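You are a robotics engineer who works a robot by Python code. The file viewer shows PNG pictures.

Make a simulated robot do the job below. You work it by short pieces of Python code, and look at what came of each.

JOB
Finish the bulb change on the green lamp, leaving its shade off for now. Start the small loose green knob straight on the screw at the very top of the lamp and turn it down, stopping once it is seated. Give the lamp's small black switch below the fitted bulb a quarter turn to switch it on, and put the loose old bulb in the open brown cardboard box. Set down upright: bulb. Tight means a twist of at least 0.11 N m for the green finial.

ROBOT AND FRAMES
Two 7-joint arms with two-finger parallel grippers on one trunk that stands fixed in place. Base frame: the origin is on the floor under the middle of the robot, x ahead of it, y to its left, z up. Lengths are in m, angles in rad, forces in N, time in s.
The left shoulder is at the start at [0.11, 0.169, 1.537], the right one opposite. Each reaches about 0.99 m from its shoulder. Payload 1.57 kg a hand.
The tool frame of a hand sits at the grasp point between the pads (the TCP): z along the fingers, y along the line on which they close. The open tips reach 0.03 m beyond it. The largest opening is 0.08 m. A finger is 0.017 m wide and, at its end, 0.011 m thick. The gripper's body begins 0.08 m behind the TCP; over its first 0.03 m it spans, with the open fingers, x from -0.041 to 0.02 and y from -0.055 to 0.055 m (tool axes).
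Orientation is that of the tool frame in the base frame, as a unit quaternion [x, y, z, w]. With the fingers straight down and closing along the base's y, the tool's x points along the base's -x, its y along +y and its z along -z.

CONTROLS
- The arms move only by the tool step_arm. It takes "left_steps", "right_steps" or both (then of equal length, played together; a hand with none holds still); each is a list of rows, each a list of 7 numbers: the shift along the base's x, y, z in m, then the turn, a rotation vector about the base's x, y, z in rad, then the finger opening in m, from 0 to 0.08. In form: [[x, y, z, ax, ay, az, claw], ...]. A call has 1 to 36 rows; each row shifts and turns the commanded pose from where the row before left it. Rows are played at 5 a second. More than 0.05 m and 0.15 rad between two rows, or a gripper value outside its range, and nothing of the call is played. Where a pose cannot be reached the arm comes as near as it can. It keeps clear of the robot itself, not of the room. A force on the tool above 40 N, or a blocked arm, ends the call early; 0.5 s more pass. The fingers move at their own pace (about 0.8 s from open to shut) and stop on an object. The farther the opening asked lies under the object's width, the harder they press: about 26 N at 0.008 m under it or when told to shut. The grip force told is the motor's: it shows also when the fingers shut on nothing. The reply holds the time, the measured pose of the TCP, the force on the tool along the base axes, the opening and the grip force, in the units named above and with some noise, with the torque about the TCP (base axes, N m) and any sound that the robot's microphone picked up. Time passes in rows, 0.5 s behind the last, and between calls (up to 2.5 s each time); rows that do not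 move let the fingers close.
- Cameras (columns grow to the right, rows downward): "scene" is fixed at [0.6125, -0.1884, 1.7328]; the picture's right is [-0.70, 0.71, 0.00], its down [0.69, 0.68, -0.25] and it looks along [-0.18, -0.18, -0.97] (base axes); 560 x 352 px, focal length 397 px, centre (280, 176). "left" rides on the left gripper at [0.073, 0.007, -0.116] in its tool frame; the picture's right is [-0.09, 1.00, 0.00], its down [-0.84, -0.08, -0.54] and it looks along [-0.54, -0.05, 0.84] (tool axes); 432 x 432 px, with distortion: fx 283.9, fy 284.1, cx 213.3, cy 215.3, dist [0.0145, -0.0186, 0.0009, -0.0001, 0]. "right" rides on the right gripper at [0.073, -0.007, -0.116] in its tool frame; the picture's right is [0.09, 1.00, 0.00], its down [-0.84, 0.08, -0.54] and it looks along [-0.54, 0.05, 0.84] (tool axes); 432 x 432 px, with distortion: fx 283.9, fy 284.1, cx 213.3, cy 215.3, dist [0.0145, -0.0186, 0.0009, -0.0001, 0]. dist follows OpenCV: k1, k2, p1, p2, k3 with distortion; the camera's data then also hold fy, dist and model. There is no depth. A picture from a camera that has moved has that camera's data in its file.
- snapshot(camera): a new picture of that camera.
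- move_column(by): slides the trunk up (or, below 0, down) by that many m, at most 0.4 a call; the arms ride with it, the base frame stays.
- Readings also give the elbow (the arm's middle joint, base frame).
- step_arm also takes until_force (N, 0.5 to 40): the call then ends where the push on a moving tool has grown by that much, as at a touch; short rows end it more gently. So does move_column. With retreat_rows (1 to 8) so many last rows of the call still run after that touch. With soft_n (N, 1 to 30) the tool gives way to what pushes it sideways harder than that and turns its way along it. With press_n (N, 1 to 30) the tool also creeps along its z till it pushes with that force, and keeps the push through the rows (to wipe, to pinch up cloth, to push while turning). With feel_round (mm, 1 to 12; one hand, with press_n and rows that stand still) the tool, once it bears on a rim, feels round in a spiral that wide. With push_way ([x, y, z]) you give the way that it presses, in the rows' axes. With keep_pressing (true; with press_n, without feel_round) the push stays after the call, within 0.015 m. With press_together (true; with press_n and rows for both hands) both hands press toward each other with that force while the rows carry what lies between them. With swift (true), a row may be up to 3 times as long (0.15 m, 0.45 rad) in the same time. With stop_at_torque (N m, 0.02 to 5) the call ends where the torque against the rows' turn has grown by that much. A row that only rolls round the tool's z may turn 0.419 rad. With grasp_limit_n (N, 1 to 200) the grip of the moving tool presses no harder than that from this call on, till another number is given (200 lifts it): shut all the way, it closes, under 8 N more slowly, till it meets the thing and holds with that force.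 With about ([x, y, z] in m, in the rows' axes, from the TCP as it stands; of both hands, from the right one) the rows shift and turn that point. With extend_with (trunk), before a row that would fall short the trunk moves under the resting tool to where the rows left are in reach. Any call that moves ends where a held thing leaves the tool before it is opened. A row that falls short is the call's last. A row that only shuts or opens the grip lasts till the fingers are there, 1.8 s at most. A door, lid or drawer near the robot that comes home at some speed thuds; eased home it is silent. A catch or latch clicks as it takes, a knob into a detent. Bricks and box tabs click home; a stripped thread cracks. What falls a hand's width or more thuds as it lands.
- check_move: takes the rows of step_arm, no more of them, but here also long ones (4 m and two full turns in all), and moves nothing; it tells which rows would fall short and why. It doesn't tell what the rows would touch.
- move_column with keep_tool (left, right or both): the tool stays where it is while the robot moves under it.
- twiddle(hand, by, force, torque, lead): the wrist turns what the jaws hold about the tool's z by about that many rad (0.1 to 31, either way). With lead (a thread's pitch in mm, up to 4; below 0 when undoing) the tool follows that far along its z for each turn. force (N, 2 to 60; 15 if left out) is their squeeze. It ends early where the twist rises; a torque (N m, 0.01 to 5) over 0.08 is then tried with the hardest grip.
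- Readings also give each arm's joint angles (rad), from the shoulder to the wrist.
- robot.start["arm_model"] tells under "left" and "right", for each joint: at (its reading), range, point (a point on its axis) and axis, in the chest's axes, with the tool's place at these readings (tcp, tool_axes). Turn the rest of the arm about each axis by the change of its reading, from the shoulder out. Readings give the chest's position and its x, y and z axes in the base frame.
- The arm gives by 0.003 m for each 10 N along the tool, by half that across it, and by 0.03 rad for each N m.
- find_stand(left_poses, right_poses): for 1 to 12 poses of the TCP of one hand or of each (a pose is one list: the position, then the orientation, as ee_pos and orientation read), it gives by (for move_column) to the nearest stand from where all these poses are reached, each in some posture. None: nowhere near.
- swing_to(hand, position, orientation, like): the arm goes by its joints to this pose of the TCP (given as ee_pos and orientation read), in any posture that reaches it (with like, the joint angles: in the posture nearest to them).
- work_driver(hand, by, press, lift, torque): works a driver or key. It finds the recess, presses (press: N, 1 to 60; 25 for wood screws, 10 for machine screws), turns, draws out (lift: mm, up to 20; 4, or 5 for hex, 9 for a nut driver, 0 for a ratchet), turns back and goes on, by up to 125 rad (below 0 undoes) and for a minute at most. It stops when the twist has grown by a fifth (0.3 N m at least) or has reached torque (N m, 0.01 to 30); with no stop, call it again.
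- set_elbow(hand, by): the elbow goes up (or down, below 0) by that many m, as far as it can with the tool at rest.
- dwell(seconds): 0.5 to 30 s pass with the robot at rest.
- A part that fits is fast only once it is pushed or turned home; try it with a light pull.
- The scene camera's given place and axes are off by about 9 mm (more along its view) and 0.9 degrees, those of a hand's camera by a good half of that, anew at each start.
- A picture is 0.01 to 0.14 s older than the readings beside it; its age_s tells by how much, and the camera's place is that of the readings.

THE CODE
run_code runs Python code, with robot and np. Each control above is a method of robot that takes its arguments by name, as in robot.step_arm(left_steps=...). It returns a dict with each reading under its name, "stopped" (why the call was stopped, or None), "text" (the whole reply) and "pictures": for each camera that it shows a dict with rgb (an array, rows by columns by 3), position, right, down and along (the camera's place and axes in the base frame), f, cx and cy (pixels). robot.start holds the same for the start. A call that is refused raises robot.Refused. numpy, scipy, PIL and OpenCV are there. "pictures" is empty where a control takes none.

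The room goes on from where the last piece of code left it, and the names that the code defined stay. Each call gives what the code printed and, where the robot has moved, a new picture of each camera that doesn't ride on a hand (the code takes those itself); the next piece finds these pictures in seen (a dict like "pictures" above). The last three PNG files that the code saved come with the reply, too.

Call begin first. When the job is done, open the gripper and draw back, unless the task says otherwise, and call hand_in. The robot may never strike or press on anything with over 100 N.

Request:
begin()

```text
The code runs in /workdir/runs/start0.
clock: 0.0
left_ee_pos: [0.6945, -0.0251, 1.1865]
left_orientation: [0.001, 1.0, 0.001, 0.0]
left_ft_force: [-0.5, -0.4, 0.4]
left_torque: [0.01, 0.0, -0.01]
left_grip_width: 0.0802
left_finger_force: 0.0
left_joint angles: [-0.03, 0.588, -0.197, 0.01, 0.075, -0.595, 0.431]
left_elbow: [0.5122, 0.058, 1.45]
right_ee_pos: [0.4656, -0.5398, 1.0591]
right_orientation: [0.0, 1.0, 0.001, -0.001]
right_ft_force: [0.5, 1.1, -0.7]
right_torque: [0.01, -0.01, 0.0]
right_grip_width: 0.0802
right_finger_force: 0.1
right_joint angles: [0.11, 0.264, 0.599, 0.255, 0.84, -0.688, -0.695]
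right_elbow: [0.3132, -0.4174, 1.2796]
trunk travel left (down, up): [-0.851, 0.039]
chest position: [0.0034, -0.0014, 1.4517]
chest axes: [[1.0, 0.0, -0.0031], [0.0, 1.0, 0.0012], [0.0031, -0.0012, 1.0]]
at 0 s; pictures: scene
```

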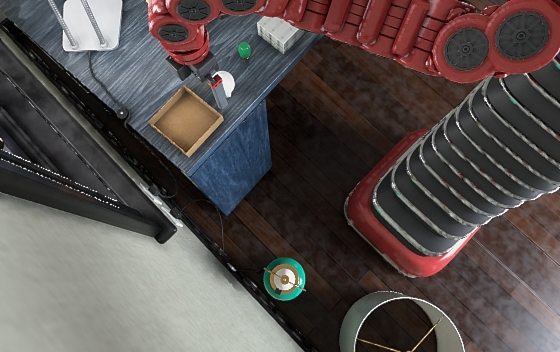

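```python
from PIL import Image
import json
print({k:v for k,v in robot.start.items() if k not in('pictures','text')})
def save(p,name,s=2):
    im=Image.fromarray(p['rgb']); im=im.resize((im.width*s,im.height*s),Image.LANCZOS); im.save(name)
for c in ['scene','left','right']:
    r=robot.snapshot(camera=c)
    p=r['pictures'][c]
    print(c,{k:v for k,v in p.items() if k!='rgb'})
    save(p,c+'.png',3 if c=='scene' else 2)
```

```text
{'stopped': None, 'clock': 0.0, 'left_ee_pos': [0.6945, -0.0251, 1.1865], 'left_orientation': [0.001, 1.0, 0.001, 0.0], 'left_ft_force': [-0.5, -0.4, 0.4], 'left_torque': [0.01, 0.0, -0.01], 'left_grip_width': 0.0802, 'left_finger_force': 0.0, 'left_joint angles': [-0.03, 0.588, -0.197, 0.01, 0.075, -0.595, 0.431], 'left_elbow': [0.5122, 0.058, 1.45], 'right_ee_pos': [0.4656, -0.5398, 1.0591], 'right_orientation': [0.0, 1.0, 0.001, -0.001], 'right_ft_force': [0.5, 1.1, -0.7], 'right_torque': [0.01, -0.01, 0.0], 'right_grip_width': 0.0802, 'right_finger_force': 0.1, 'right_joint angles': [0.11, 0.264, 0.599, 0.255, 0.84, -0.688, -0.695], 'right_elbow': [0.3132, -0.4174, 1.2796], 'trunk travel left (down, up)': [-0.851, 0.039], 'chest position': [0.0034, -0.0014, 1.4517], 'chest axes': [[1.0, 0.0, -0.0031], [0.0, 1.0, 0.0012], [0.0031, -0.0012, 1.0]], 'arm_model': {'left': {'at': [-0.02967, 0.58765, -0.19635, 0.00995, 0.07418, -0.59568, 0.43197], 'range': [[-2.46091, 2.46091], [-0.41888, 0.64577], [-0.62832, 0.62832], [-0.29671, 0.64577], [-2.86234, 2.86234], [-0.68068, 0.68068], [-3.00197, 3.00197]], 'point': [[0.1053, 0.1713, 0.0857], [0.1908, 0.1686, -0.0692], [0.3023, 0.154, -0.047], [0.5076, 0.0598, -0.0022], [0.5586, 0.0363, 0.0104], [0.6852, -0.022, -0.0462], [0.6854, -0.0221, -0.1062]], 'axis': [[-0.0031, 0.0012, 1.0], [-0.0892, -2.9987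, 0.0035], [-0.3882, 0.0138, 1.9619], [-1.6109, -3.6495, -0.293], [-0.886, 0.4087, -0.219], [-1.2559, -2.7245, -0.0028], [-0.0043, 0.001, 1.0]], 'slides': [False, False, False, False, False, False, False], 'tcp': [0.6861, -0.0222, -0.2612], 'tool_axes': [[-1.0, 0.0, -0.0043], [0.0, 1.0, -0.001], [0.0043, -0.001, -1.0]]}, 'right': {'at': [0.11013, 0.26354, 0.59935, 0.25552, 0.83985, -0.68749, -0.69412], 'range': [[-2.46091, 2.46091], [-0.41888, 0.64577], [-0.62832, 0.62832], [-0.29671, 0.64577], [-2.86234, 2.86234], [-0.68068, 0.68068], [-3.00197, 3.00197]], 'point': [[0.1053, -0.1675, 0.0861], [0.1496, -0.1725, -0.1041], [0.2205, -0.2131, -0.1778], [0.3099, -0.4151, -0.1709], [0.3488, -0.4476, -0.1435], [0.4574, -0.5378, -0.1728], [0.4577, -0.5379, -0.2328]], 'axis': [[0.0031, -0.0012, -1.0], [-0.3298, -2.9818, 0.0027], [-1.3937, 0.1529, -1.4263], [-2.801, -1.1504, 2.6136], [0.6755, -0.5631, 0.4761], [-1.9183, -2.3065, -0.0061], [0.0046, -0.0012, -1.0]], 'slides': [False, False, False, False, False, False, False], 'tcp': [0.4584, -0.5381, -0.3878], 'tool_axes': [[-1.0, -0.0003, -0.0046], [-0.0003, 1.0, -0.0012], [0.0046, -0.0012, -1.0]]}}}
scene {'position': array([ 0.6125, -0.1884,  1.7328]), 'right': array([-0.7036,  0.7106,  0.    ]), 'down': array([ 0.688 ,  0.6813, -0.2502]), 'along': array([-0.1778, -0.176 , -0.9682]), 'f': 396.9, 'cx': 280.0, 'cy': 176.0, 'age_s': 0.075}
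left {'position': array([ 0.6219, -0.018 ,  1.3016]), 'right': array([0.0923, 0.9957, 0.0025]), 'down': array([ 0.8378, -0.079 ,  0.5401]), 'along': array([ 0.538 , -0.0478, -0.8416]), 'f': 283.9, 'cx': 213.3, 'cy': 215.3, 'fy': 284.1, 'dist': array([ 0.0145, -0.0186,  0.0009, -0.0001,  0.    ]), 'model': 'radial', 'age_s': 0.049}
right {'position': array([ 0.3912, -0.5475,  1.176 ]), 'right': array([-0.092 ,  0.9957,  0.0015]), 'down': array([0.838 , 0.0765, 0.5403]), 'along': array([ 0.5379,  0.051 , -0.8414]), 'f': 283.9, 'cx': 213.3, 'cy': 215.3, 'fy': 284.1, 'dist': array([ 0.0145, -0.0186,  0.0009, -0.0001,  0.    ]), 'model': 'radial', 'age_s': 0.045}
at 0 s; pictures: scene.png, left.png, right.png
```

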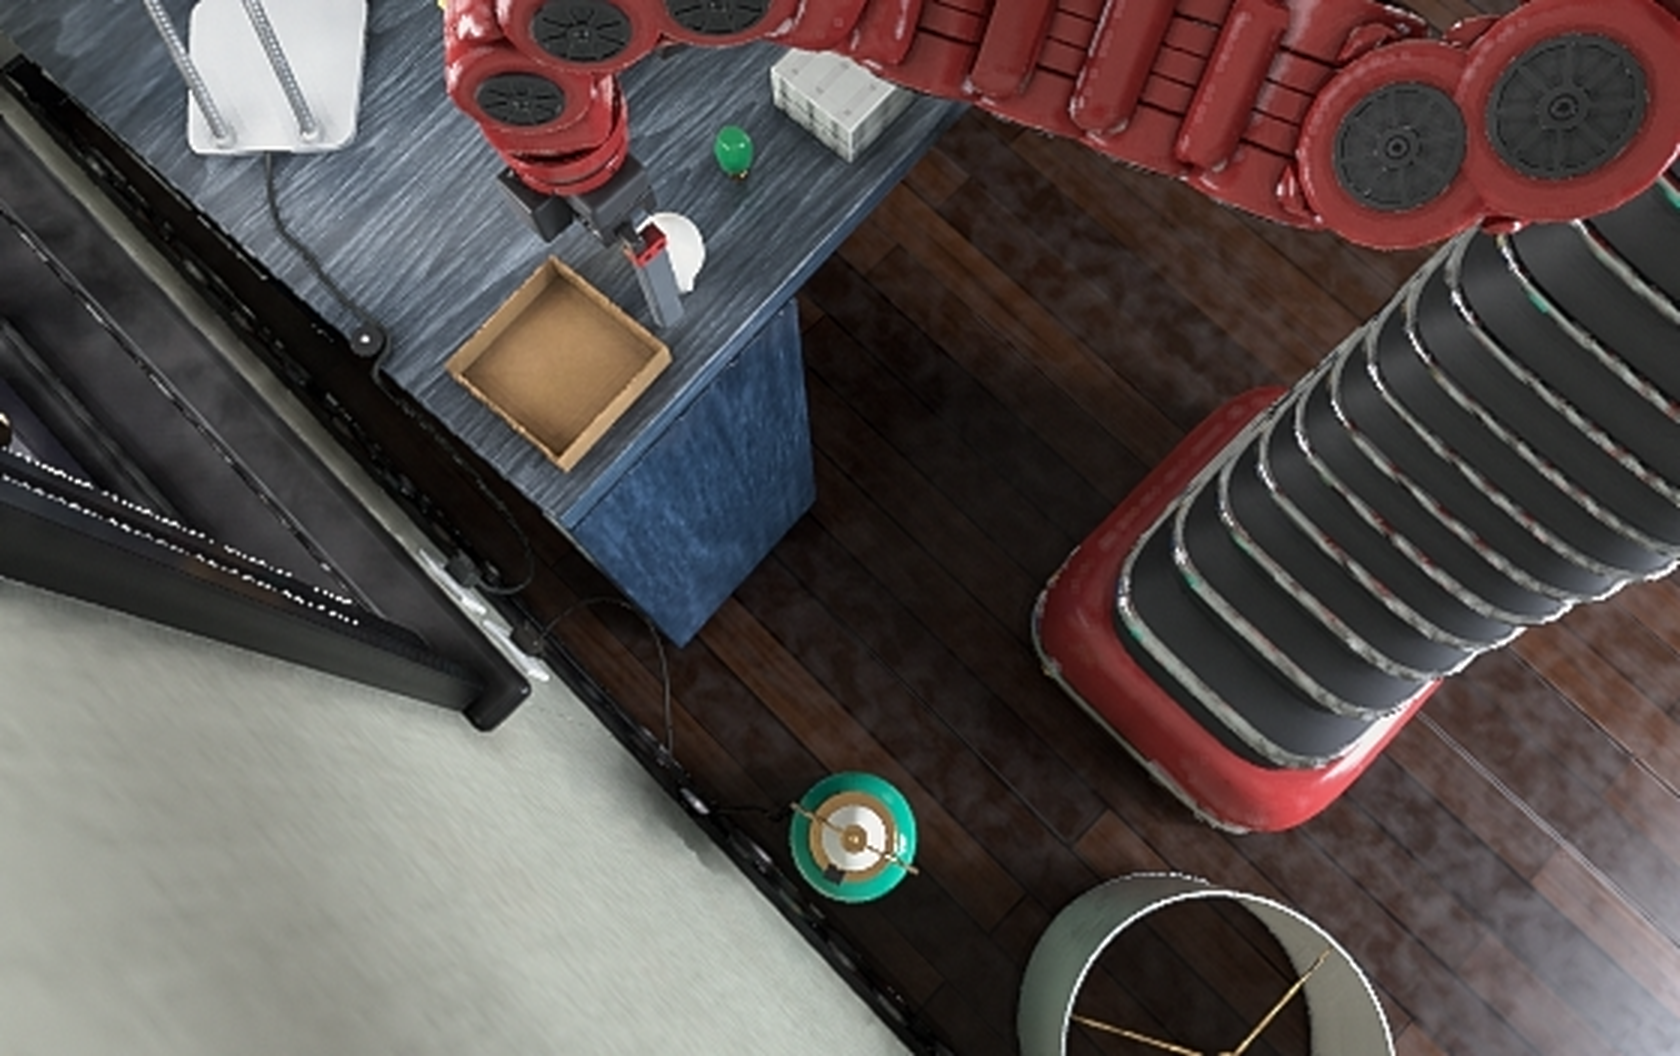

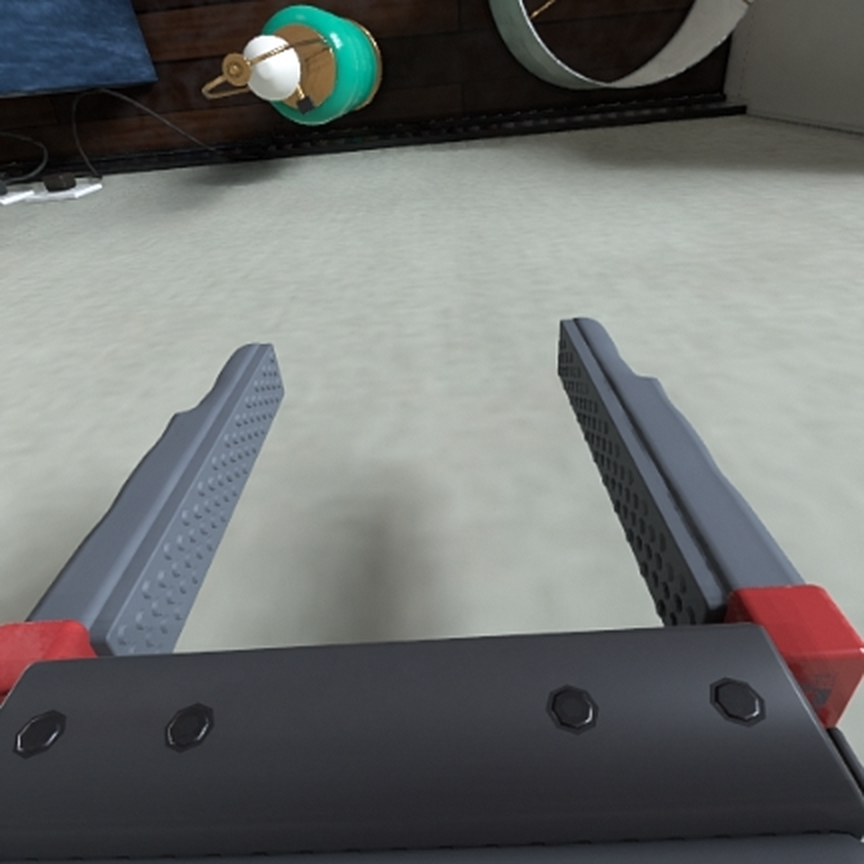

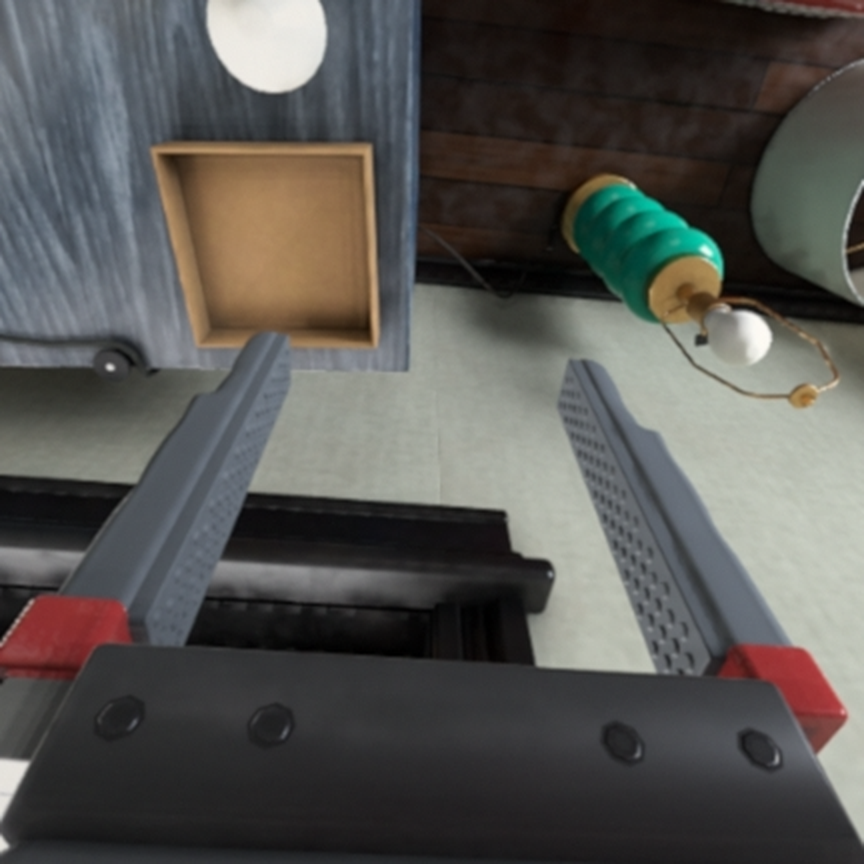

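```python
import cv2
from scipy.spatial.transform import Rotation as Rot
def ray(p,u,v):
    if 'dist' in p:
        K=np.array([[p['f'],0,p['cx']],[0,p.get('fy',p['f']),p['cy']],[0,0,1]])
        x,y=cv2.undistortPoints(np.array([[[u,v]]],float),K,np.array(p['dist'],float))[0,0]
    else:
        x=(u-p['cx'])/p['f'];y=(v-p['cy'])/p['f']
    d=np.array(p['right'])*x+np.array(p['down'])*y+np.array(p['along'])
    return np.array(p['position']),d/np.linalg.norm(d)
def tri(rs):
    A=np.zeros((3,3));b=np.zeros(3)
    for o,d in rs:
        M=np.eye(3)-np.outer(d,d);A+=M;b+=M@o
    X=np.linalg.solve(A,b)
    return X,[round(float(np.linalg.norm(np.cross(X-o,d))),4) for o,d in rs]
def atz(p,u,v,z):
    o,d=ray(p,u,v);return o+d*(z-o[2])/d[2]
def proj(p,X):
    X=np.array(X,float)-p['position']
    c=np.array([X@p['right'],X@p['down'],X@p['along']])
    x,y=c[0]/c[2],c[1]/c[2]
    if 'dist' in p:
        k1,k2,p1,p2,k3=p['dist'];r2=x*x+y*y;f=1+k1*r2+k2*r2*r2+k3*r2**3
        x,y=x*f+2*p1*x*y+p2*(r2+2*x*x),y*f+p1*(r2+2*y*y)+2*p2*x*y
    return np.array([p['cx']+p['f']*x,p['cy']+p.get('fy',p['f'])*y])
def snap(c): return robot.snapshot(camera=c)['pictures'][c]
S0,L0,R0=snap('scene'),snap('left'),snap('right')
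np.set_printoptions(precision=4,suppress=True)
print('top',tri([ray(S0,285,279.3),ray(L0,118,34),ray(R0,402,198.5)]))
print('bulb fitted',tri([ray(S0,285,279.3),ray(L0,136,34),ray(R0,369,168)]))
print('switch',tri([ray(S0,278,291),ray(L0,152.5,52),ray(R0,350.5,170)]))
print('box corners')
for a,b in [((555,258),(152,147)),((670,352),(372,143)),((567,470),(380,346)),((447,365),(197,346))]:
    print(tri([ray(S0,a[0]/3,a[1]/3),ray(R0,b[0]/2,b[1]/2)]))
print('desk corner',tri([ray(S0,562/3,520/3),ray(R0,408/2,371/2)]))
print('old bulb',tri([ray(S0,672/3,247/3),ray(R0,266/2,33/2)]))
print('cord sw',tri([ray(S0,367/3,339/3),ray(R0,110/2,367/2)]))
def crop(p,box,name,s=8):
    im=Image.fromarray(p['rgb']).crop(box); im=im.resize((im.width*s,im.height*s),Image.BICUBIC); im.save(name)
crop(S0,(190,0,320,130),'a.png');crop(S0,(250,245,320,315),'b.png',12);crop(R0,(310,120,430,220),'c.png')
```

```text
top (array([ 0.6087, -0.1798,  0.7243]), [0.0038, 0.0007, 0.0041])
bulb fitted (array([ 0.6079, -0.1787,  0.59  ]), [0.0041, 0.0013, 0.003])
switch (array([ 0.6473, -0.1686,  0.5038]), [0.0054, 0.0015, 0.0055])
box corners
(array([ 0.4449, -0.7006,  0.8055]), [0.0027, 0.0027])
(array([ 0.4323, -0.5748,  0.7859]), [0.0026, 0.0026])
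(array([ 0.5656, -0.5613,  0.7865]), [0.005, 0.005])
(array([ 0.5732, -0.6927,  0.8015]), [0.0018, 0.0018])
desk corner (array([ 0.5965, -0.5396,  0.7633]), [0.0041, 0.0041])
old bulb (array([ 0.3809, -0.6204,  0.8438]), [0.006, 0.006])
cord sw (array([ 0.6049, -0.7673,  0.7858]), [0.001, 0.001])
at 0 s; pictures: a.png, b.png, c.png
```

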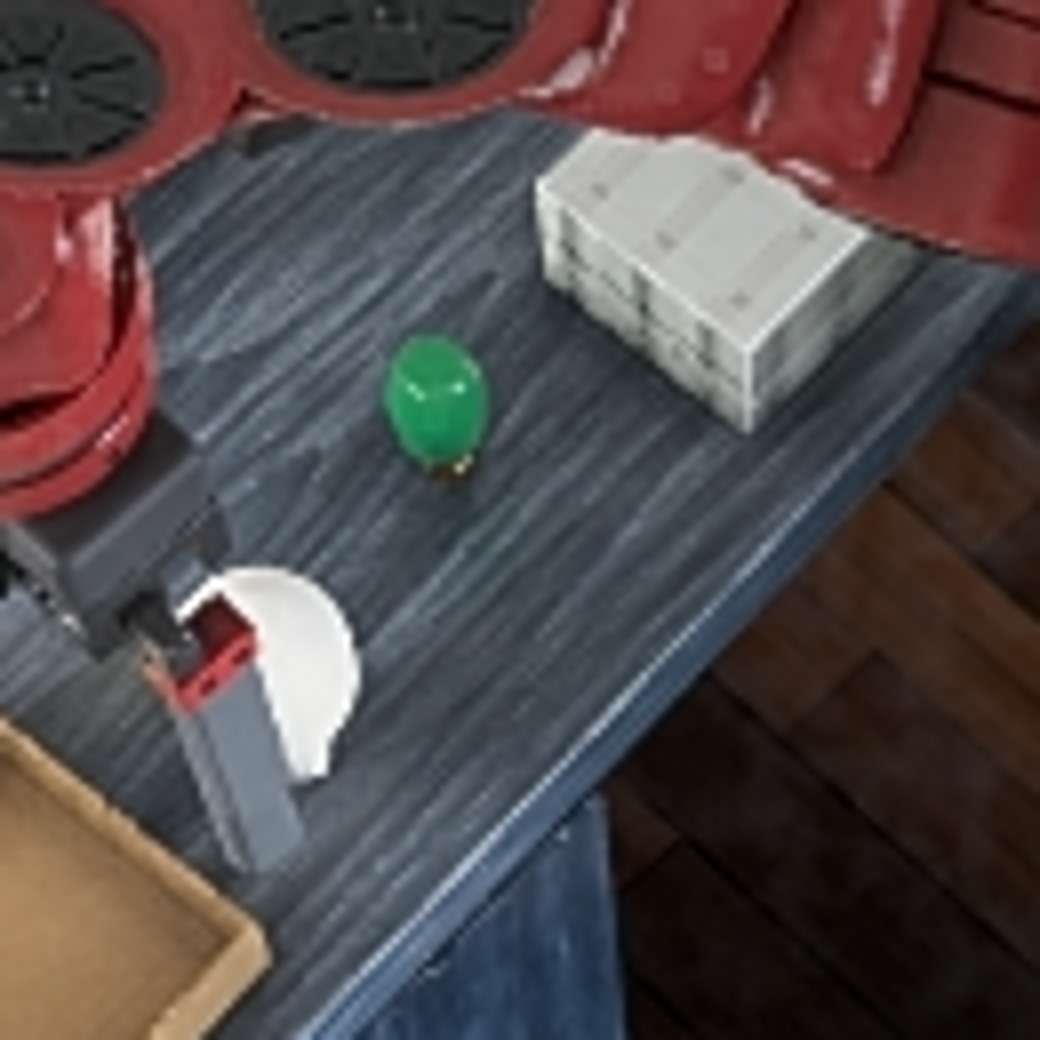

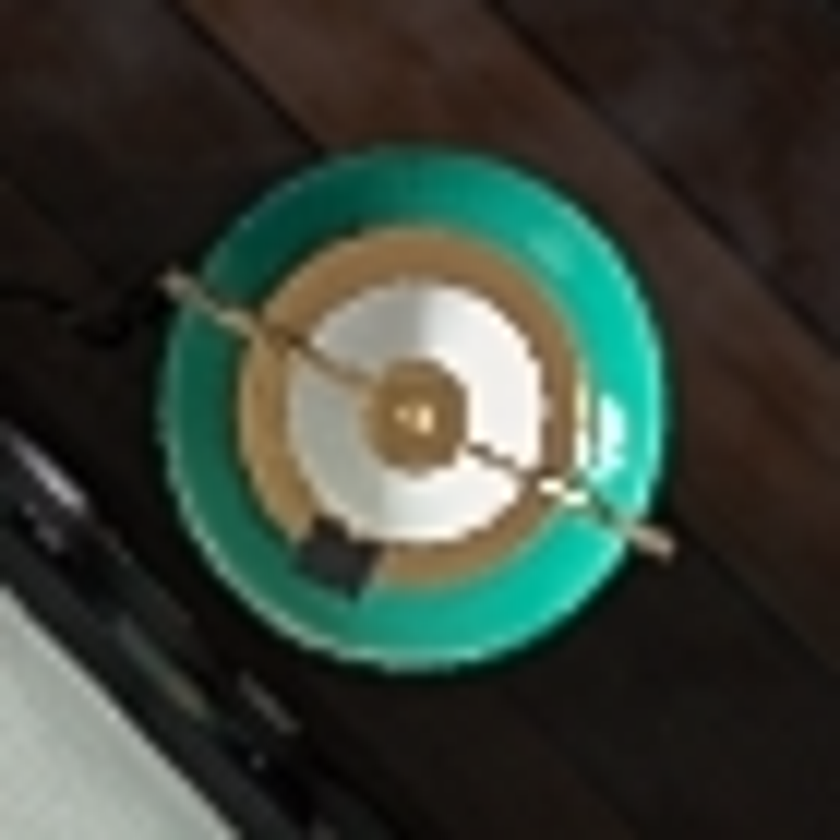

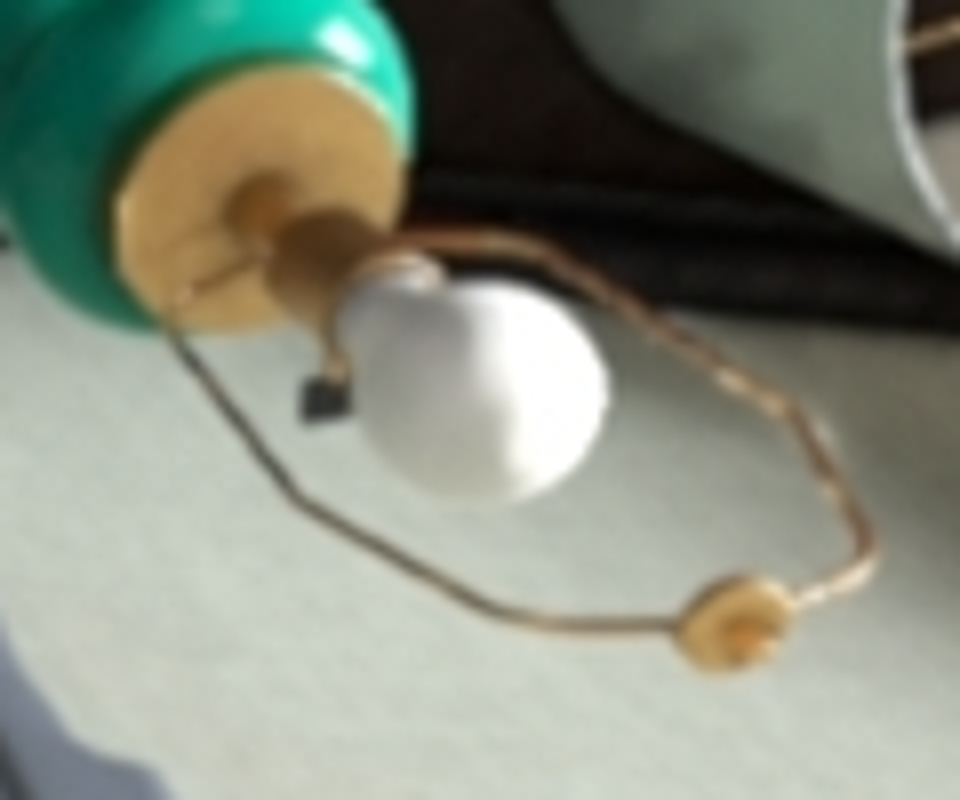

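```python
print('finial',atz(S0,244.5,50,0.79),'base',atz(S0,246.5,58,0.76))
print('bulb base',atz(S0,228,96,0.77))
print('wall foot scene',atz(S0,700/3,775/3,0),atz(S0,900/3,985/3,0),atz(S0,600/3,655/3,0))
print('wall foot L',atz(L0,100,72,0),atz(L0,250,56,0),atz(L0,362,48,0))
print('wall foot R',atz(R0,215,130,0),atz(R0,350,142,0))
print('skirt top',tri([ray(L0,30,91),ray(S0,528/3,637/3)]))
print('shade',atz(S0,1230/3,1056/3,0.25), atz(L0,310,5,0.25))
print('toy',atz(S0,852/3,160/3,0.76),atz(S0,775/3,105/3,0.76))
print('other lamp',atz(S0,270/3,150/3,0.77))
print('frame corner',tri([ray(S0,510/3,700/3),ray(R0,552/2,585/2)]))
ST={}
def upd(r):
    for k,v in r.items():
        if k not in('pictures',): ST[k]=v
    return r
upd(robot.start)
def pose(h):
    return np.array(ST[h+'_ee_pos'],float),Rot.from_quat(ST[h+'_orientation'])
def mkrows(p0,R0_,p1,R1,w,dl=0.03,da=0.1,n=None):
    dp=np.array(p1)-p0; rv=(R1*R0_.inv()).as_rotvec()
    if n is None: n=int(max(1,np.ceil(np.linalg.norm(dp)/dl),np.ceil(np.linalg.norm(rv)/da)))
    return [list(map(float,list(dp/n)+list(rv/n)+[w]))]*n
def show(r,h):
    print('stop:',r.get('stopped'),'| pos',r.get(h+'_ee_pos'),'q',r.get(h+'_orientation'),'F',r.get(h+'_ft_force'),'T',r.get(h+'_torque'),'w',r.get(h+'_grip_width'),'ff',r.get(h+'_finger_force'))
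    print('   j',r.get(h+'_joint angles'),'elbow',r.get(h+'_elbow'),'chest',r.get('chest position'),'t',r.get('clock'))
DOWN=Rot.from_quat([0,1,0,0])
p,R=pose('right')
print(robot.check_move(right_steps=mkrows(p,R,[0.22,-0.62,1.05],DOWN,0.08))['text'])
```

```text
finial [ 0.259 -0.672  0.79 ] base [ 0.261  -0.6657  0.76  ]
bulb base [ 0.3772 -0.6148  0.77  ]
wall foot scene [ 0.6934 -0.3892 -0.    ] [0.6952 0.0091 0.    ] [ 0.6776 -0.6178  0.    ]
wall foot L [ 0.7144 -0.4904  0.    ] [0.7137 0.1242 0.    ] [0.7262 0.5662 0.    ]
wall foot R [ 0.7261 -0.5076  0.    ] [0.7245 0.0642 0.    ]
skirt top (array([ 0.7179, -0.6161,  0.3171]), [0.0061, 0.0061])
shade [0.4707 0.3047 0.25  ] [0.5785 0.2786 0.25  ]
toy [ 0.1784 -0.6027  0.76  ] [ 0.1879 -0.6938  0.76  ]
other lamp [ 0.5482 -0.9819  0.77  ]
frame corner (array([ 0.7118, -0.4222,  0.8771]), [0.0001, 0.0001])
right hand would fall short: row 2, 4 (row 2: joint 3, 6 at its end (1 is at the shoulder); short by 0.02 m and 0.0 rad; no clear posture reaches the last pose from here; it does with the tool turned by [-0.262, 0.0, 0.0] rad about the base axes; with extend_with the robot looks for a place from which the rows are in reach)
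at 0 s; pictures: scene
```

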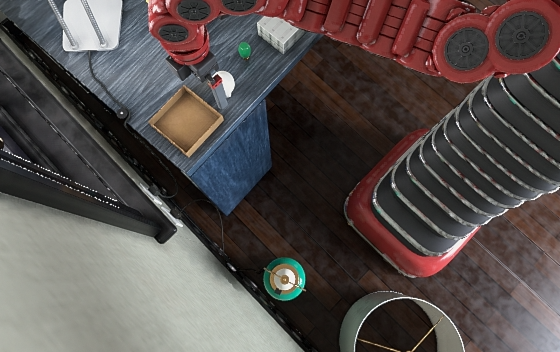

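```python
AM=robot.start['arm_model']
def fk(h,q,chest=None,axes=None,full=False):
    m=AM[h]; Rm=np.eye(3); t=np.zeros(3); pts=[]
    for i in range(7):
        a=np.array(m['axis'][i]); p=np.array(m['point'][i])
        pts.append(Rm@p+t)
        Ri=Rot.from_rotvec(a*(q[i]-m['at'][i])).as_matrix()
        t=Rm@(p-Ri@p)+t; Rm=Rm@Ri
    P=Rm@np.array(m['tcp'])+t; Rt=Rm@np.array(m['tool_axes']).T
    c=np.array(ST['chest position'] if chest is None else chest); A=np.array(ST['chest axes'] if axes is None else axes).T
    if full: return c+A@P,Rot.from_matrix(A@Rt),[c+A@x for x in pts]
    return c+A@P,Rot.from_matrix(A@Rt)
for h in['left','right']:
    P,R,pts=fk(h,ST[h+'_joint angles'],full=True);print(P,R.as_quat(),np.array(pts))
crop(L0,(0,0,200,120),'a.png',6);crop(R0,(190,90,400,200),'b.png',6);crop(S0,(130,160,320,352),'c.png',5)
```

```text
[ 0.6889 -0.0243  1.1889] [ 0.0014  1.     -0.0006  0.002 ] [[ 0.109   0.1698  1.5373]
 [ 0.194   0.1673  1.3821]
 [ 0.3055  0.1526  1.4041]
 [ 0.5108  0.058   1.4483]
 [ 0.5618  0.0344  1.4608]
 [ 0.6881 -0.0241  1.4039]
 [ 0.6883 -0.0242  1.3439]]
[ 0.4607 -0.5385  1.0619] [-0.0003  1.      0.0014  0.0006] [[ 0.109  -0.169   1.5373]
 [ 0.1527 -0.1738  1.3469]
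 [ 0.2235 -0.2143  1.2731]
 [ 0.313  -0.4162  1.2795]
 [ 0.3519 -0.4488  1.3067]
 [ 0.4604 -0.539   1.2769]
 [ 0.4605 -0.5389  1.2169]]
at 0 s; pictures: a.png, b.png, c.png
```

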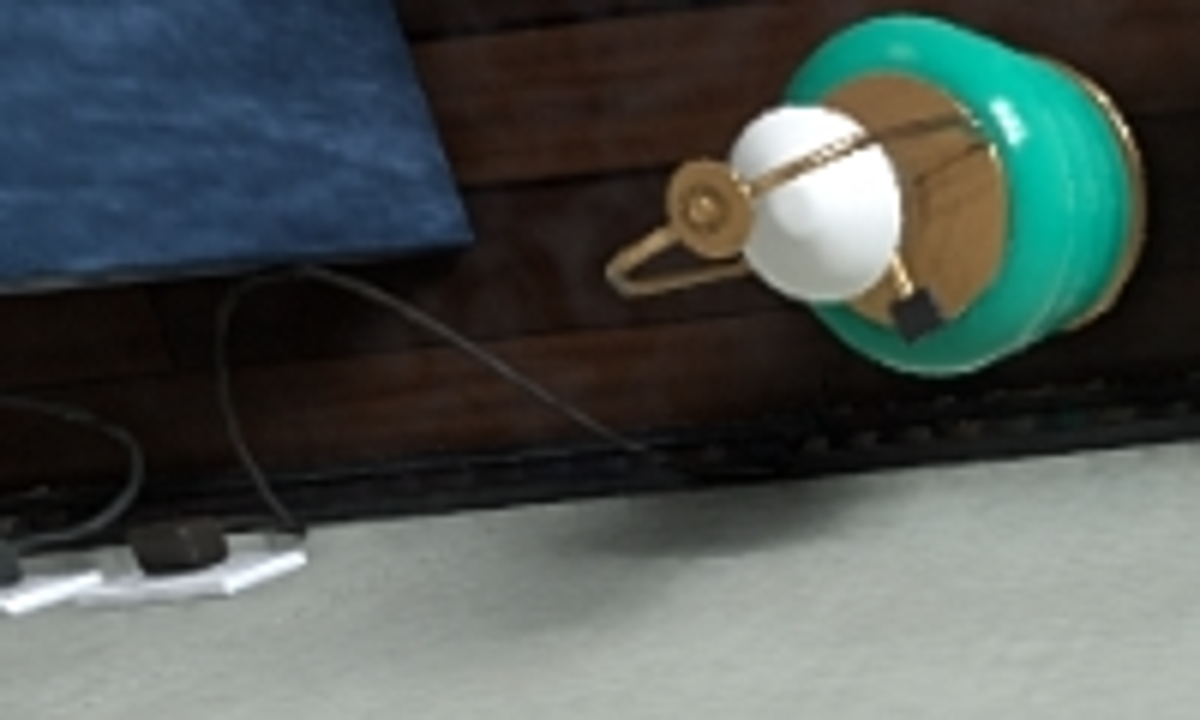

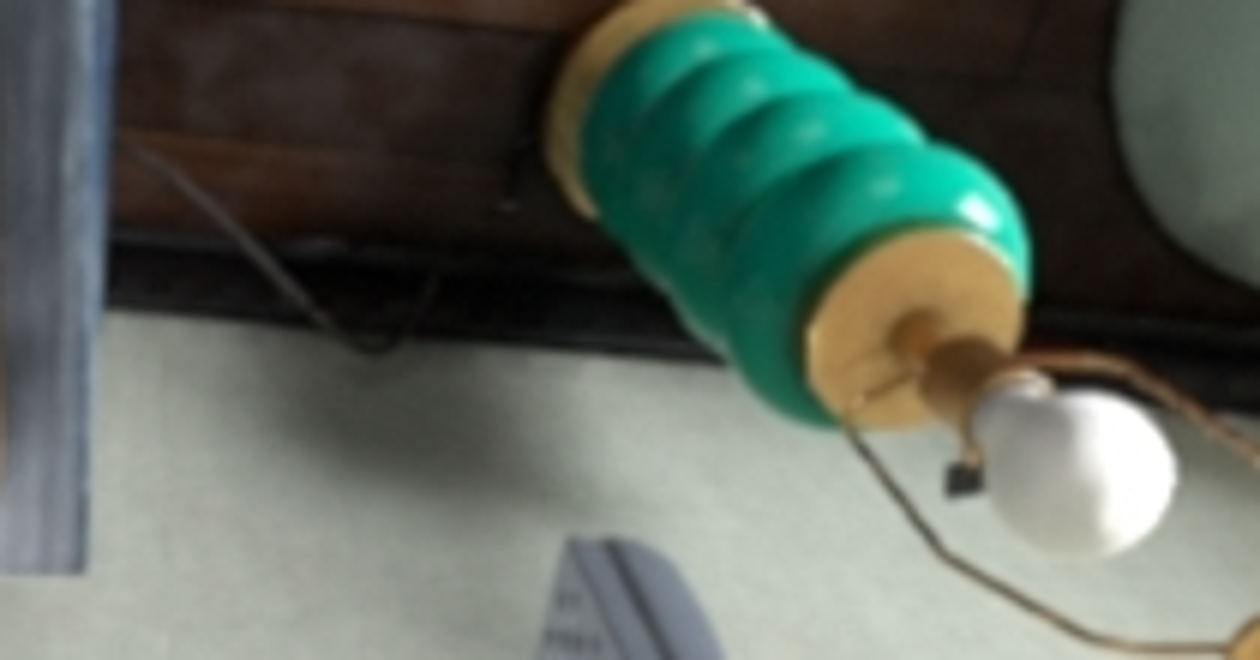

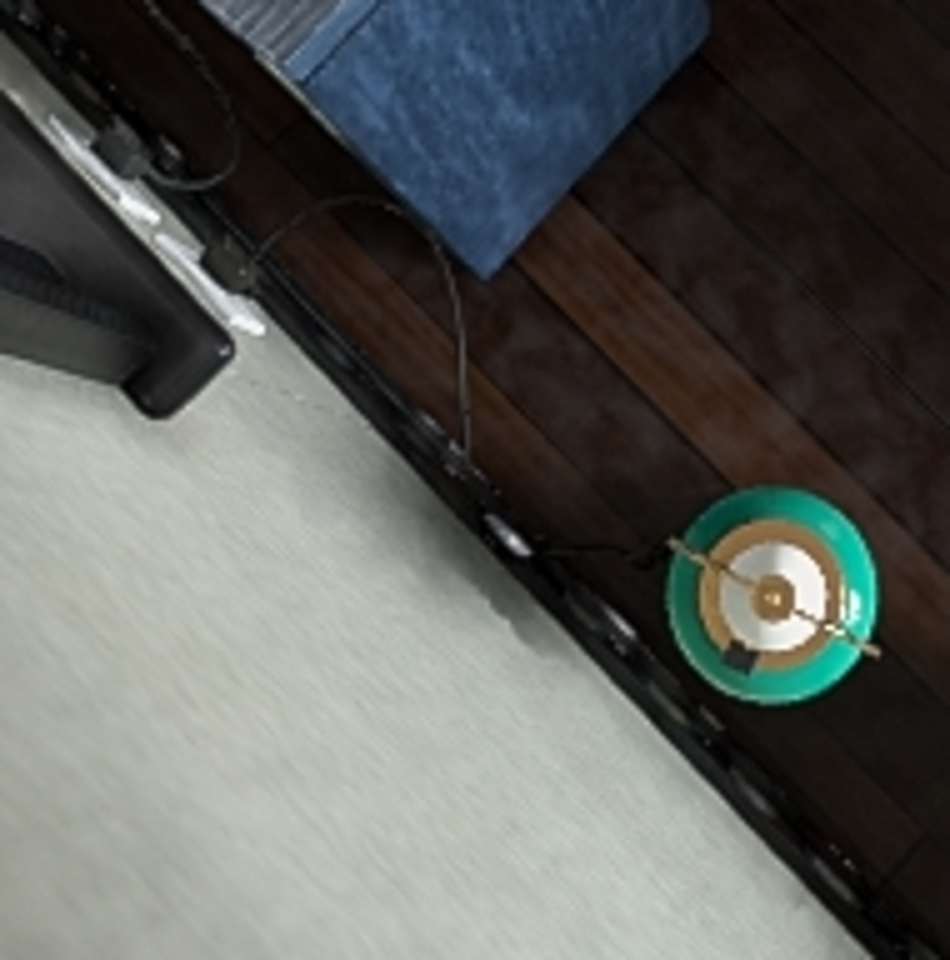

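```python
for z in (0.08,0.12,0.16):
    print(z,'L',atz(L0,400/6,517/6,z),atz(L0,1190/6,443/6,z),'R',atz(R0,190+120/6,90+310/6,z),atz(R0,190+720/6,90+365/6,z),'S',atz(S0,130+330/5,160+385/5,z),atz(S0,130+865/5,160+950/5,z))
print('sill',tri([ray(S0,130+155/5,160+418/5),ray(R0,545/2,612/2)]),tri([ray(S0,130+232/5,160+350/5),ray(R0,552/2,563/2)]))
print('socket corner',tri([ray(S0,130+265/5,160+331/5),ray(L0,303/6,557/6)]))
from scipy.optimize import least_squares
def ik(h,P,R,q0,chest=None,w=0.02):
    m=AM[h]; lo=np.array(m['range'])[:,0]+1e-3; hi=np.array(m['range'])[:,1]-1e-3
    q0=np.clip(q0,lo+1e-4,hi-1e-4); sc=np.linalg.norm(m['axis'],axis=1)
    def f(q):
        p,r=fk(h,q,chest)
        return np.r_[(p-P)*10,(r*R.inv()).as_rotvec()*2,w*(q-q0)*sc]
    s=least_squares(f,q0,bounds=(lo,hi))
    p,r=fk(h,s.x,chest)
    return s.x,np.linalg.norm(p-P),(r*R.inv()).magnitude()
def yaw(a): return Rot.from_rotvec([0,0,a])
p,R=pose('right')
for tgt,Rr in [([0.33,-0.66,0.98],DOWN),([0.25,-0.66,0.98],DOWN),([0.30,-0.62,0.98],yaw(-1.2)*DOWN),([0.26,-0.67,0.80],DOWN),([0.26,-0.67,0.80],yaw(-1.2)*DOWN)]:
    print(tgt,ik('right',np.array(tgt),Rr,ST['right_joint angles']))
    print(robot.check_move(right_steps=mkrows(p,R,tgt,Rr,0.08))['text'])
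```

```text
0.08 L [ 0.7454 -0.6076  0.08  ] [ 0.75  -0.085  0.08 ] R [ 0.7506 -0.5256  0.08  ] [ 0.7514 -0.1239  0.08  ] S [ 0.7387 -0.5524  0.08  ] [0.7398 0.0629 0.08  ]
0.12 L [ 0.7414 -0.5883  0.12  ] [ 0.7458 -0.0828  0.12  ] R [ 0.7375 -0.5264  0.12  ] [ 0.7382 -0.1394  0.12  ] S [ 0.7356 -0.5436  0.12  ] [0.7368 0.0568 0.12  ]
0.16 L [ 0.7373 -0.5689  0.16  ] [ 0.7416 -0.0806  0.16  ] R [ 0.7244 -0.5272  0.16  ] [ 0.7251 -0.1548  0.16  ] S [ 0.7326 -0.5348  0.16  ] [0.7337 0.0507 0.16  ]
sill (array([ 0.7405, -0.4206,  0.8775]), [0.0013, 0.0013]) (array([ 0.6992, -0.4218,  0.8659]), [0.0011, 0.0011])
socket corner (array([ 0.7345, -0.5689,  0.2871]), [0.0047, 0.0047])
[0.33, -0.66, 0.98] (array([ 0.8862,  0.3287,  0.1595,  0.1947,  0.178 , -0.5937, -1.1168]), np.float64(0.0008377316291952328), 0.004271253977373717)
every row is in reach
[0.25, -0.66, 0.98] (array([ 0.6829,  0.2454,  0.4724,  0.2358,  0.6778, -0.6211, -1.2031]), np.float64(4.731956633342561e-05), 0.00022974512040976297)
every row is in reach
[0.3, -0.62, 0.98] (array([ 0.3167,  0.218 ,  0.6273,  0.1508,  0.8665, -0.5711, -0.0289]), np.float64(1.422860870959916e-05), 0.0001260414890423074)
every row is in reach
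[0.26, -0.67, 0.8] (array([ 1.0572,  0.2173,  0.1035,  0.19  ,  0.1504, -0.4229, -1.2051]), np.float64(0.04173283354880985), 0.15621361878465492)
right hand would fall short: row 12 (row 12: the arm can't take that pose from this posture; short by 0.026 m and 0.0 rad; the last pose is in reach with the trunk moved by -0.05 m; with extend_with the robot looks for a place from which the rows are in reach)
[0.26, -0.67, 0.8] (array([ 1.0573,  0.2173,  0.1036,  0.1899,  0.1505, -0.4228, -0.0054]), np.float64(0.041742096330526474), 0.15625236303622883)
right hand would fall short: row 13 (row 13: the arm can't take that pose from this posture; short by 0.026 m and 0.087 rad; the last pose is in reach with the trunk moved by -0.05 m; with extend_with the robot looks for a place from which the rows are in reach)
at 0 s; pictures: scene
```

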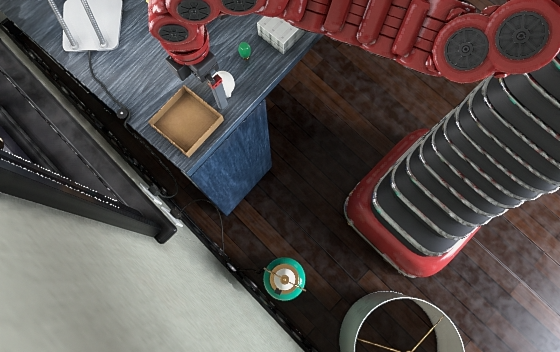

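```python
W={'left':0.08,'right':0.08}
def go(h,P=None,R=None,w=None,dl=0.03,da=0.1,n=None,quiet=False,check=True,hold=0,**kw):
    p0,R0_=pose(h)
    P=p0 if P is None else np.array(P,float); R=R0_ if R is None else R
    if w is None: w=W[h]
    rows=mkrows(p0,R0_,P,R,w,dl,da,n)+[[0,0,0,0,0,0,w]]*hold
    out=None
    for i in range(0,len(rows),36):
        ch=rows[i:i+36]
        if check:
            t=robot.check_move(**{h+'_steps':ch})['text']
            if 'every row is in reach' not in t:
                print('NOT MOVED:',t);return None
        out=upd(robot.step_arm(**{h+'_steps':ch},**kw)); W[h]=w
        if out['stopped']: break
    if not quiet: show(out,h)
    return out
PIC={}
def look(c,name=None,s=2):
    p=snap(c); 
    if c!='scene':
        p['tcp']=pose(c)[0];p['R']=pose(c)[1]
    if name: PIC[name]=p; save(p,name+'.png',s)
    return p
r=go('left',[0.52,0.0,1.12],DOWN)
print(r['text'])
print(fk('left',ST['left_joint angles'])[0])
r=go('right',[0.30,-0.63,1.0],DOWN)
print(fk('right',ST['right_joint angles'])[0])
look('left','L1');look('right','R1');
```

```text
NOT MOVED: left hand would fall short: row 4, 5, 6, 7 (row 4: joint 3, 6 at its end (1 is at the shoulder); short by 0.024 m and 0.0 rad; no clear posture reaches the last pose from here; it does with the tool turned by [-0.262, 0.0, 0.0] rad about the base axes; with extend_with the robot looks for a place from which the rows are in reach)
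Traceback (most recent call last):
  File "code6", line 27, in <module>
    print(r['text'])
          ~^^^^^^^^
TypeError: 'NoneType' object is not subscriptable
at 0 s; pictures: scene
```

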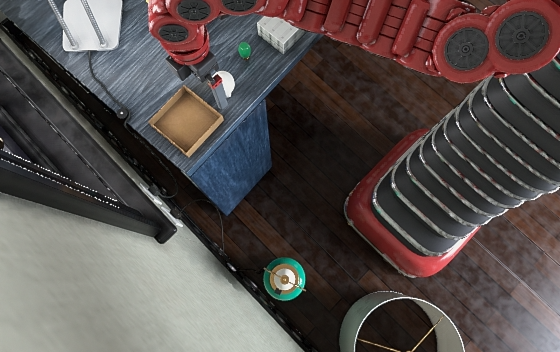

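```python
r=go('left',[0.55,0.0,1.0],DOWN)
if r: print(r['text'])
print(fk('left',ST['left_joint angles'])[0])
r=go('right',[0.30,-0.63,1.0],DOWN)
print(fk('right',ST['right_joint angles'])[0])
look('left','L1');look('right','R1');
```

```text
stop: None | pos [0.5474, -0.0003, 1.0015] q [0.001, 1.0, 0.001, -0.001] F [-0.3, -0.5, 0.0] T [-0.02, -0.02, -0.02] w 0.0802 ff 0.0
   j [0.182, 0.171, -0.585, 0.34, -1.075, -0.665, 0.026] elbow [0.3516, 0.0052, 1.228] chest [0.0037, -0.0028, 1.4447] t 3.3
clock: 3.3
left_ee_pos: [0.5474, -0.0003, 1.0015]
left_orientation: [0.001, 1.0, 0.001, -0.001]
left_ft_force: [-0.3, -0.5, 0.0]
left_torque: [-0.02, -0.02, -0.02]
left_grip_width: 0.0802
left_finger_force: 0.0
left_joint angles: [0.182, 0.171, -0.585, 0.34, -1.075, -0.665, 0.026]
left_elbow: [0.3516, 0.0052, 1.228]
right_ee_pos: [0.4655, -0.5397, 1.0595]
right_orientation: [0.0, 1.0, 0.001, -0.001]
right_ft_force: [-0.1, -0.2, 0.0]
right_torque: [0.02, 0.01, 0.0]
right_grip_width: 0.0802
right_finger_force: 0.1
right_joint angles: [0.086, 0.269, 0.613, 0.25, 0.836, -0.691, -0.709]
right_elbow: [0.3149, -0.414, 1.2777]
left joints allow a turn about the tool's z of: [2.967, -2.967]
trunk travel left (down, up): [-0.851, 0.039]
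chest position: [0.0037, -0.0028, 1.4447]
chest axes: [[1.0, -0.0001, -0.0025], [0.0001, 1.0, 0.0013], [0.0025, -0.0013, 1.0]]
[ 0.5347 -0.023   0.9803]
stop: None | pos [0.3002, -0.6293, 1.0018] q [0.001, 1.0, 0.001, 0.001] F [-0.3, -0.7, -0.3] T [0.02, -0.02, 0.02] w 0.0802 ff 0.0
   j [0.579, 0.215, 0.534, 0.283, 0.862, -0.653, -0.993] elbow [0.192, -0.4652, 1.2346] chest [0.0034, -0.0033, 1.4539] t 6.1
[ 0.2931 -0.6353  0.999 ]
at 6 s; pictures: scene, L1.png, R1.png
```

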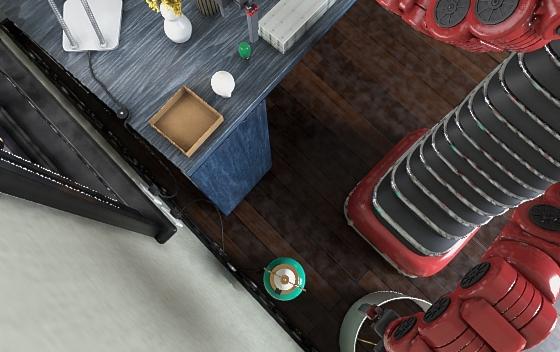

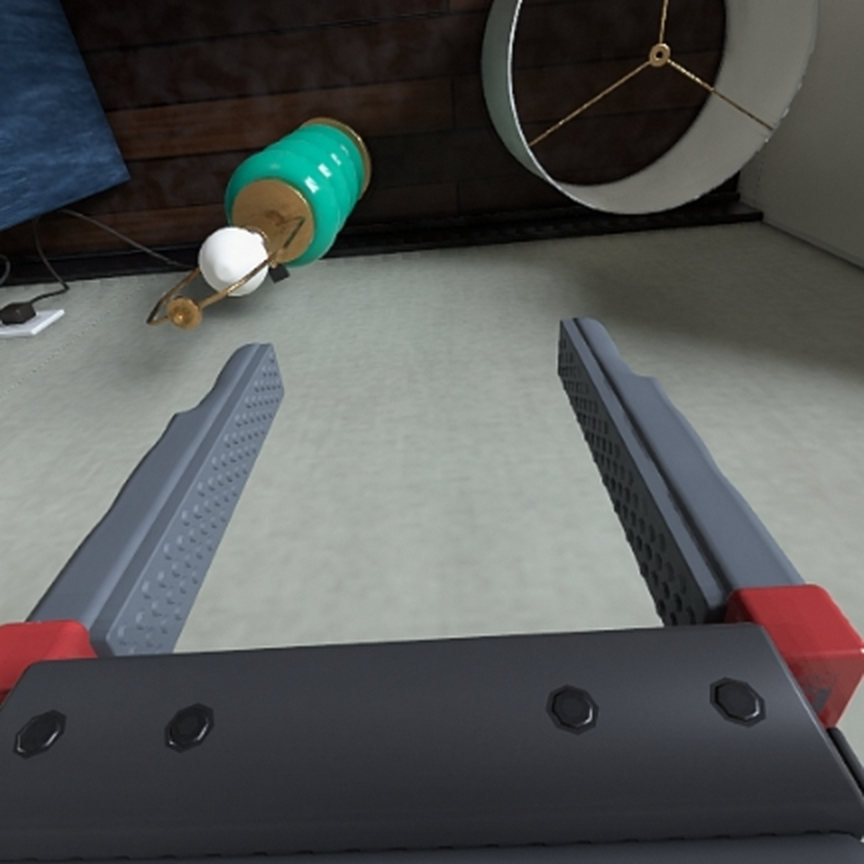

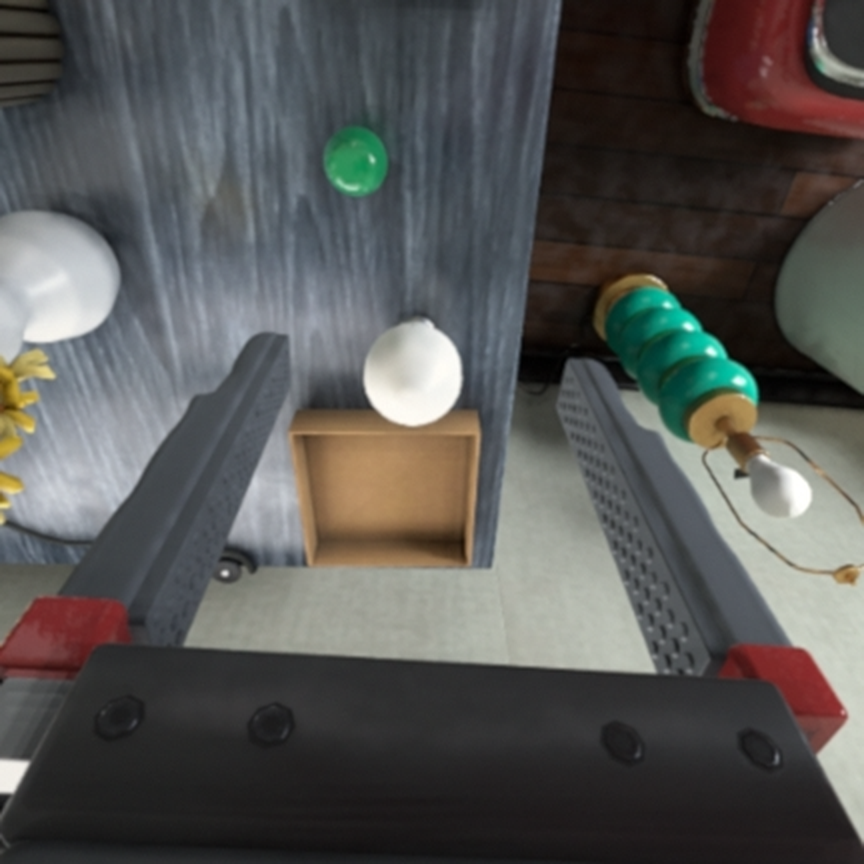

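```python
S1=snap('scene');R1=PIC['R1'];L1=PIC['L1']
crop(S1,(130,0,320,130),'a.png',7)
print('finial',tri([ray(S1,244.6,50),ray(R1,177.8,80.5)]))
print('bulb',tri([ray(S1,222.5,82.5),ray(R1,206.5,187),ray(R0,133,16.5)]),tri([ray(R1,206.5,187),ray(R0,133,16.5)]))
for a,b in [((290,431),(152,147)),((481,433),(372,143)),((473,566),(380,346)),((307,565),(197,346))]:
    print(tri([ray(R1,a[0]/2,a[1]/2),ray(R0,b[0]/2,b[1]/2)]))
print('desk corner',tri([ray(R1,492/2,568/2),ray(R0,408/2,371/2)]))
print('top',tri([ray(L1,92,156.5),ray(L0,118,34)]),tri([ray(R1,423.5,287),ray(R0,402,198.5)]),tri([ray(R1,423.5,287),ray(R0,402,198.5),ray(L1,92,156.5),ray(L0,118,34)]))
print('switch',tri([ray(L1,139.5,136.5),ray(L0,152.5,52),ray(R0,350.5,170),ray(R1,370,237)]))
print('vase',tri([ray(S1,178,28),ray(R1,22,138)]))
crop(L1,(60,50,200,180),'b.png',7);crop(R1,(330,180,432,300),'c.png',8)
```

```text
finial (array([ 0.2679, -0.6657,  0.8084]), [0.004, 0.004])
bulb (array([ 0.3792, -0.6298,  0.8224]), [0.0051, 0.0018, 0.0055]) (array([ 0.3843, -0.6318,  0.8115]), [0.0006, 0.0006])
(array([ 0.4491, -0.7121,  0.7857]), [0.0003, 0.0003])
(array([ 0.4348, -0.5785,  0.79  ]), [0.0024, 0.0024])
(array([ 0.5711, -0.5662,  0.7827]), [0.0009, 0.0009])
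(array([ 0.5847, -0.7036,  0.7804]), [0.0008, 0.0008])
desk corner (array([ 0.6059, -0.5425,  0.7503]), [0.0001, 0.0001])
top (array([ 0.6085, -0.1797,  0.7227]), [0.0003, 0.0003]) (array([ 0.6171, -0.1753,  0.7152]), [0.0009, 0.0009]) (array([ 0.6107, -0.181 ,  0.7214]), [0.0022, 0.0028, 0.0017, 0.0023])
switch (array([ 0.6509, -0.1692,  0.5008]), [0.0022, 0.0034, 0.0025, 0.0032])
vase (array([ 0.3442, -0.8377,  0.8072]), [0.001, 0.001])
at 6 s; pictures: a.png, b.png, c.png
```

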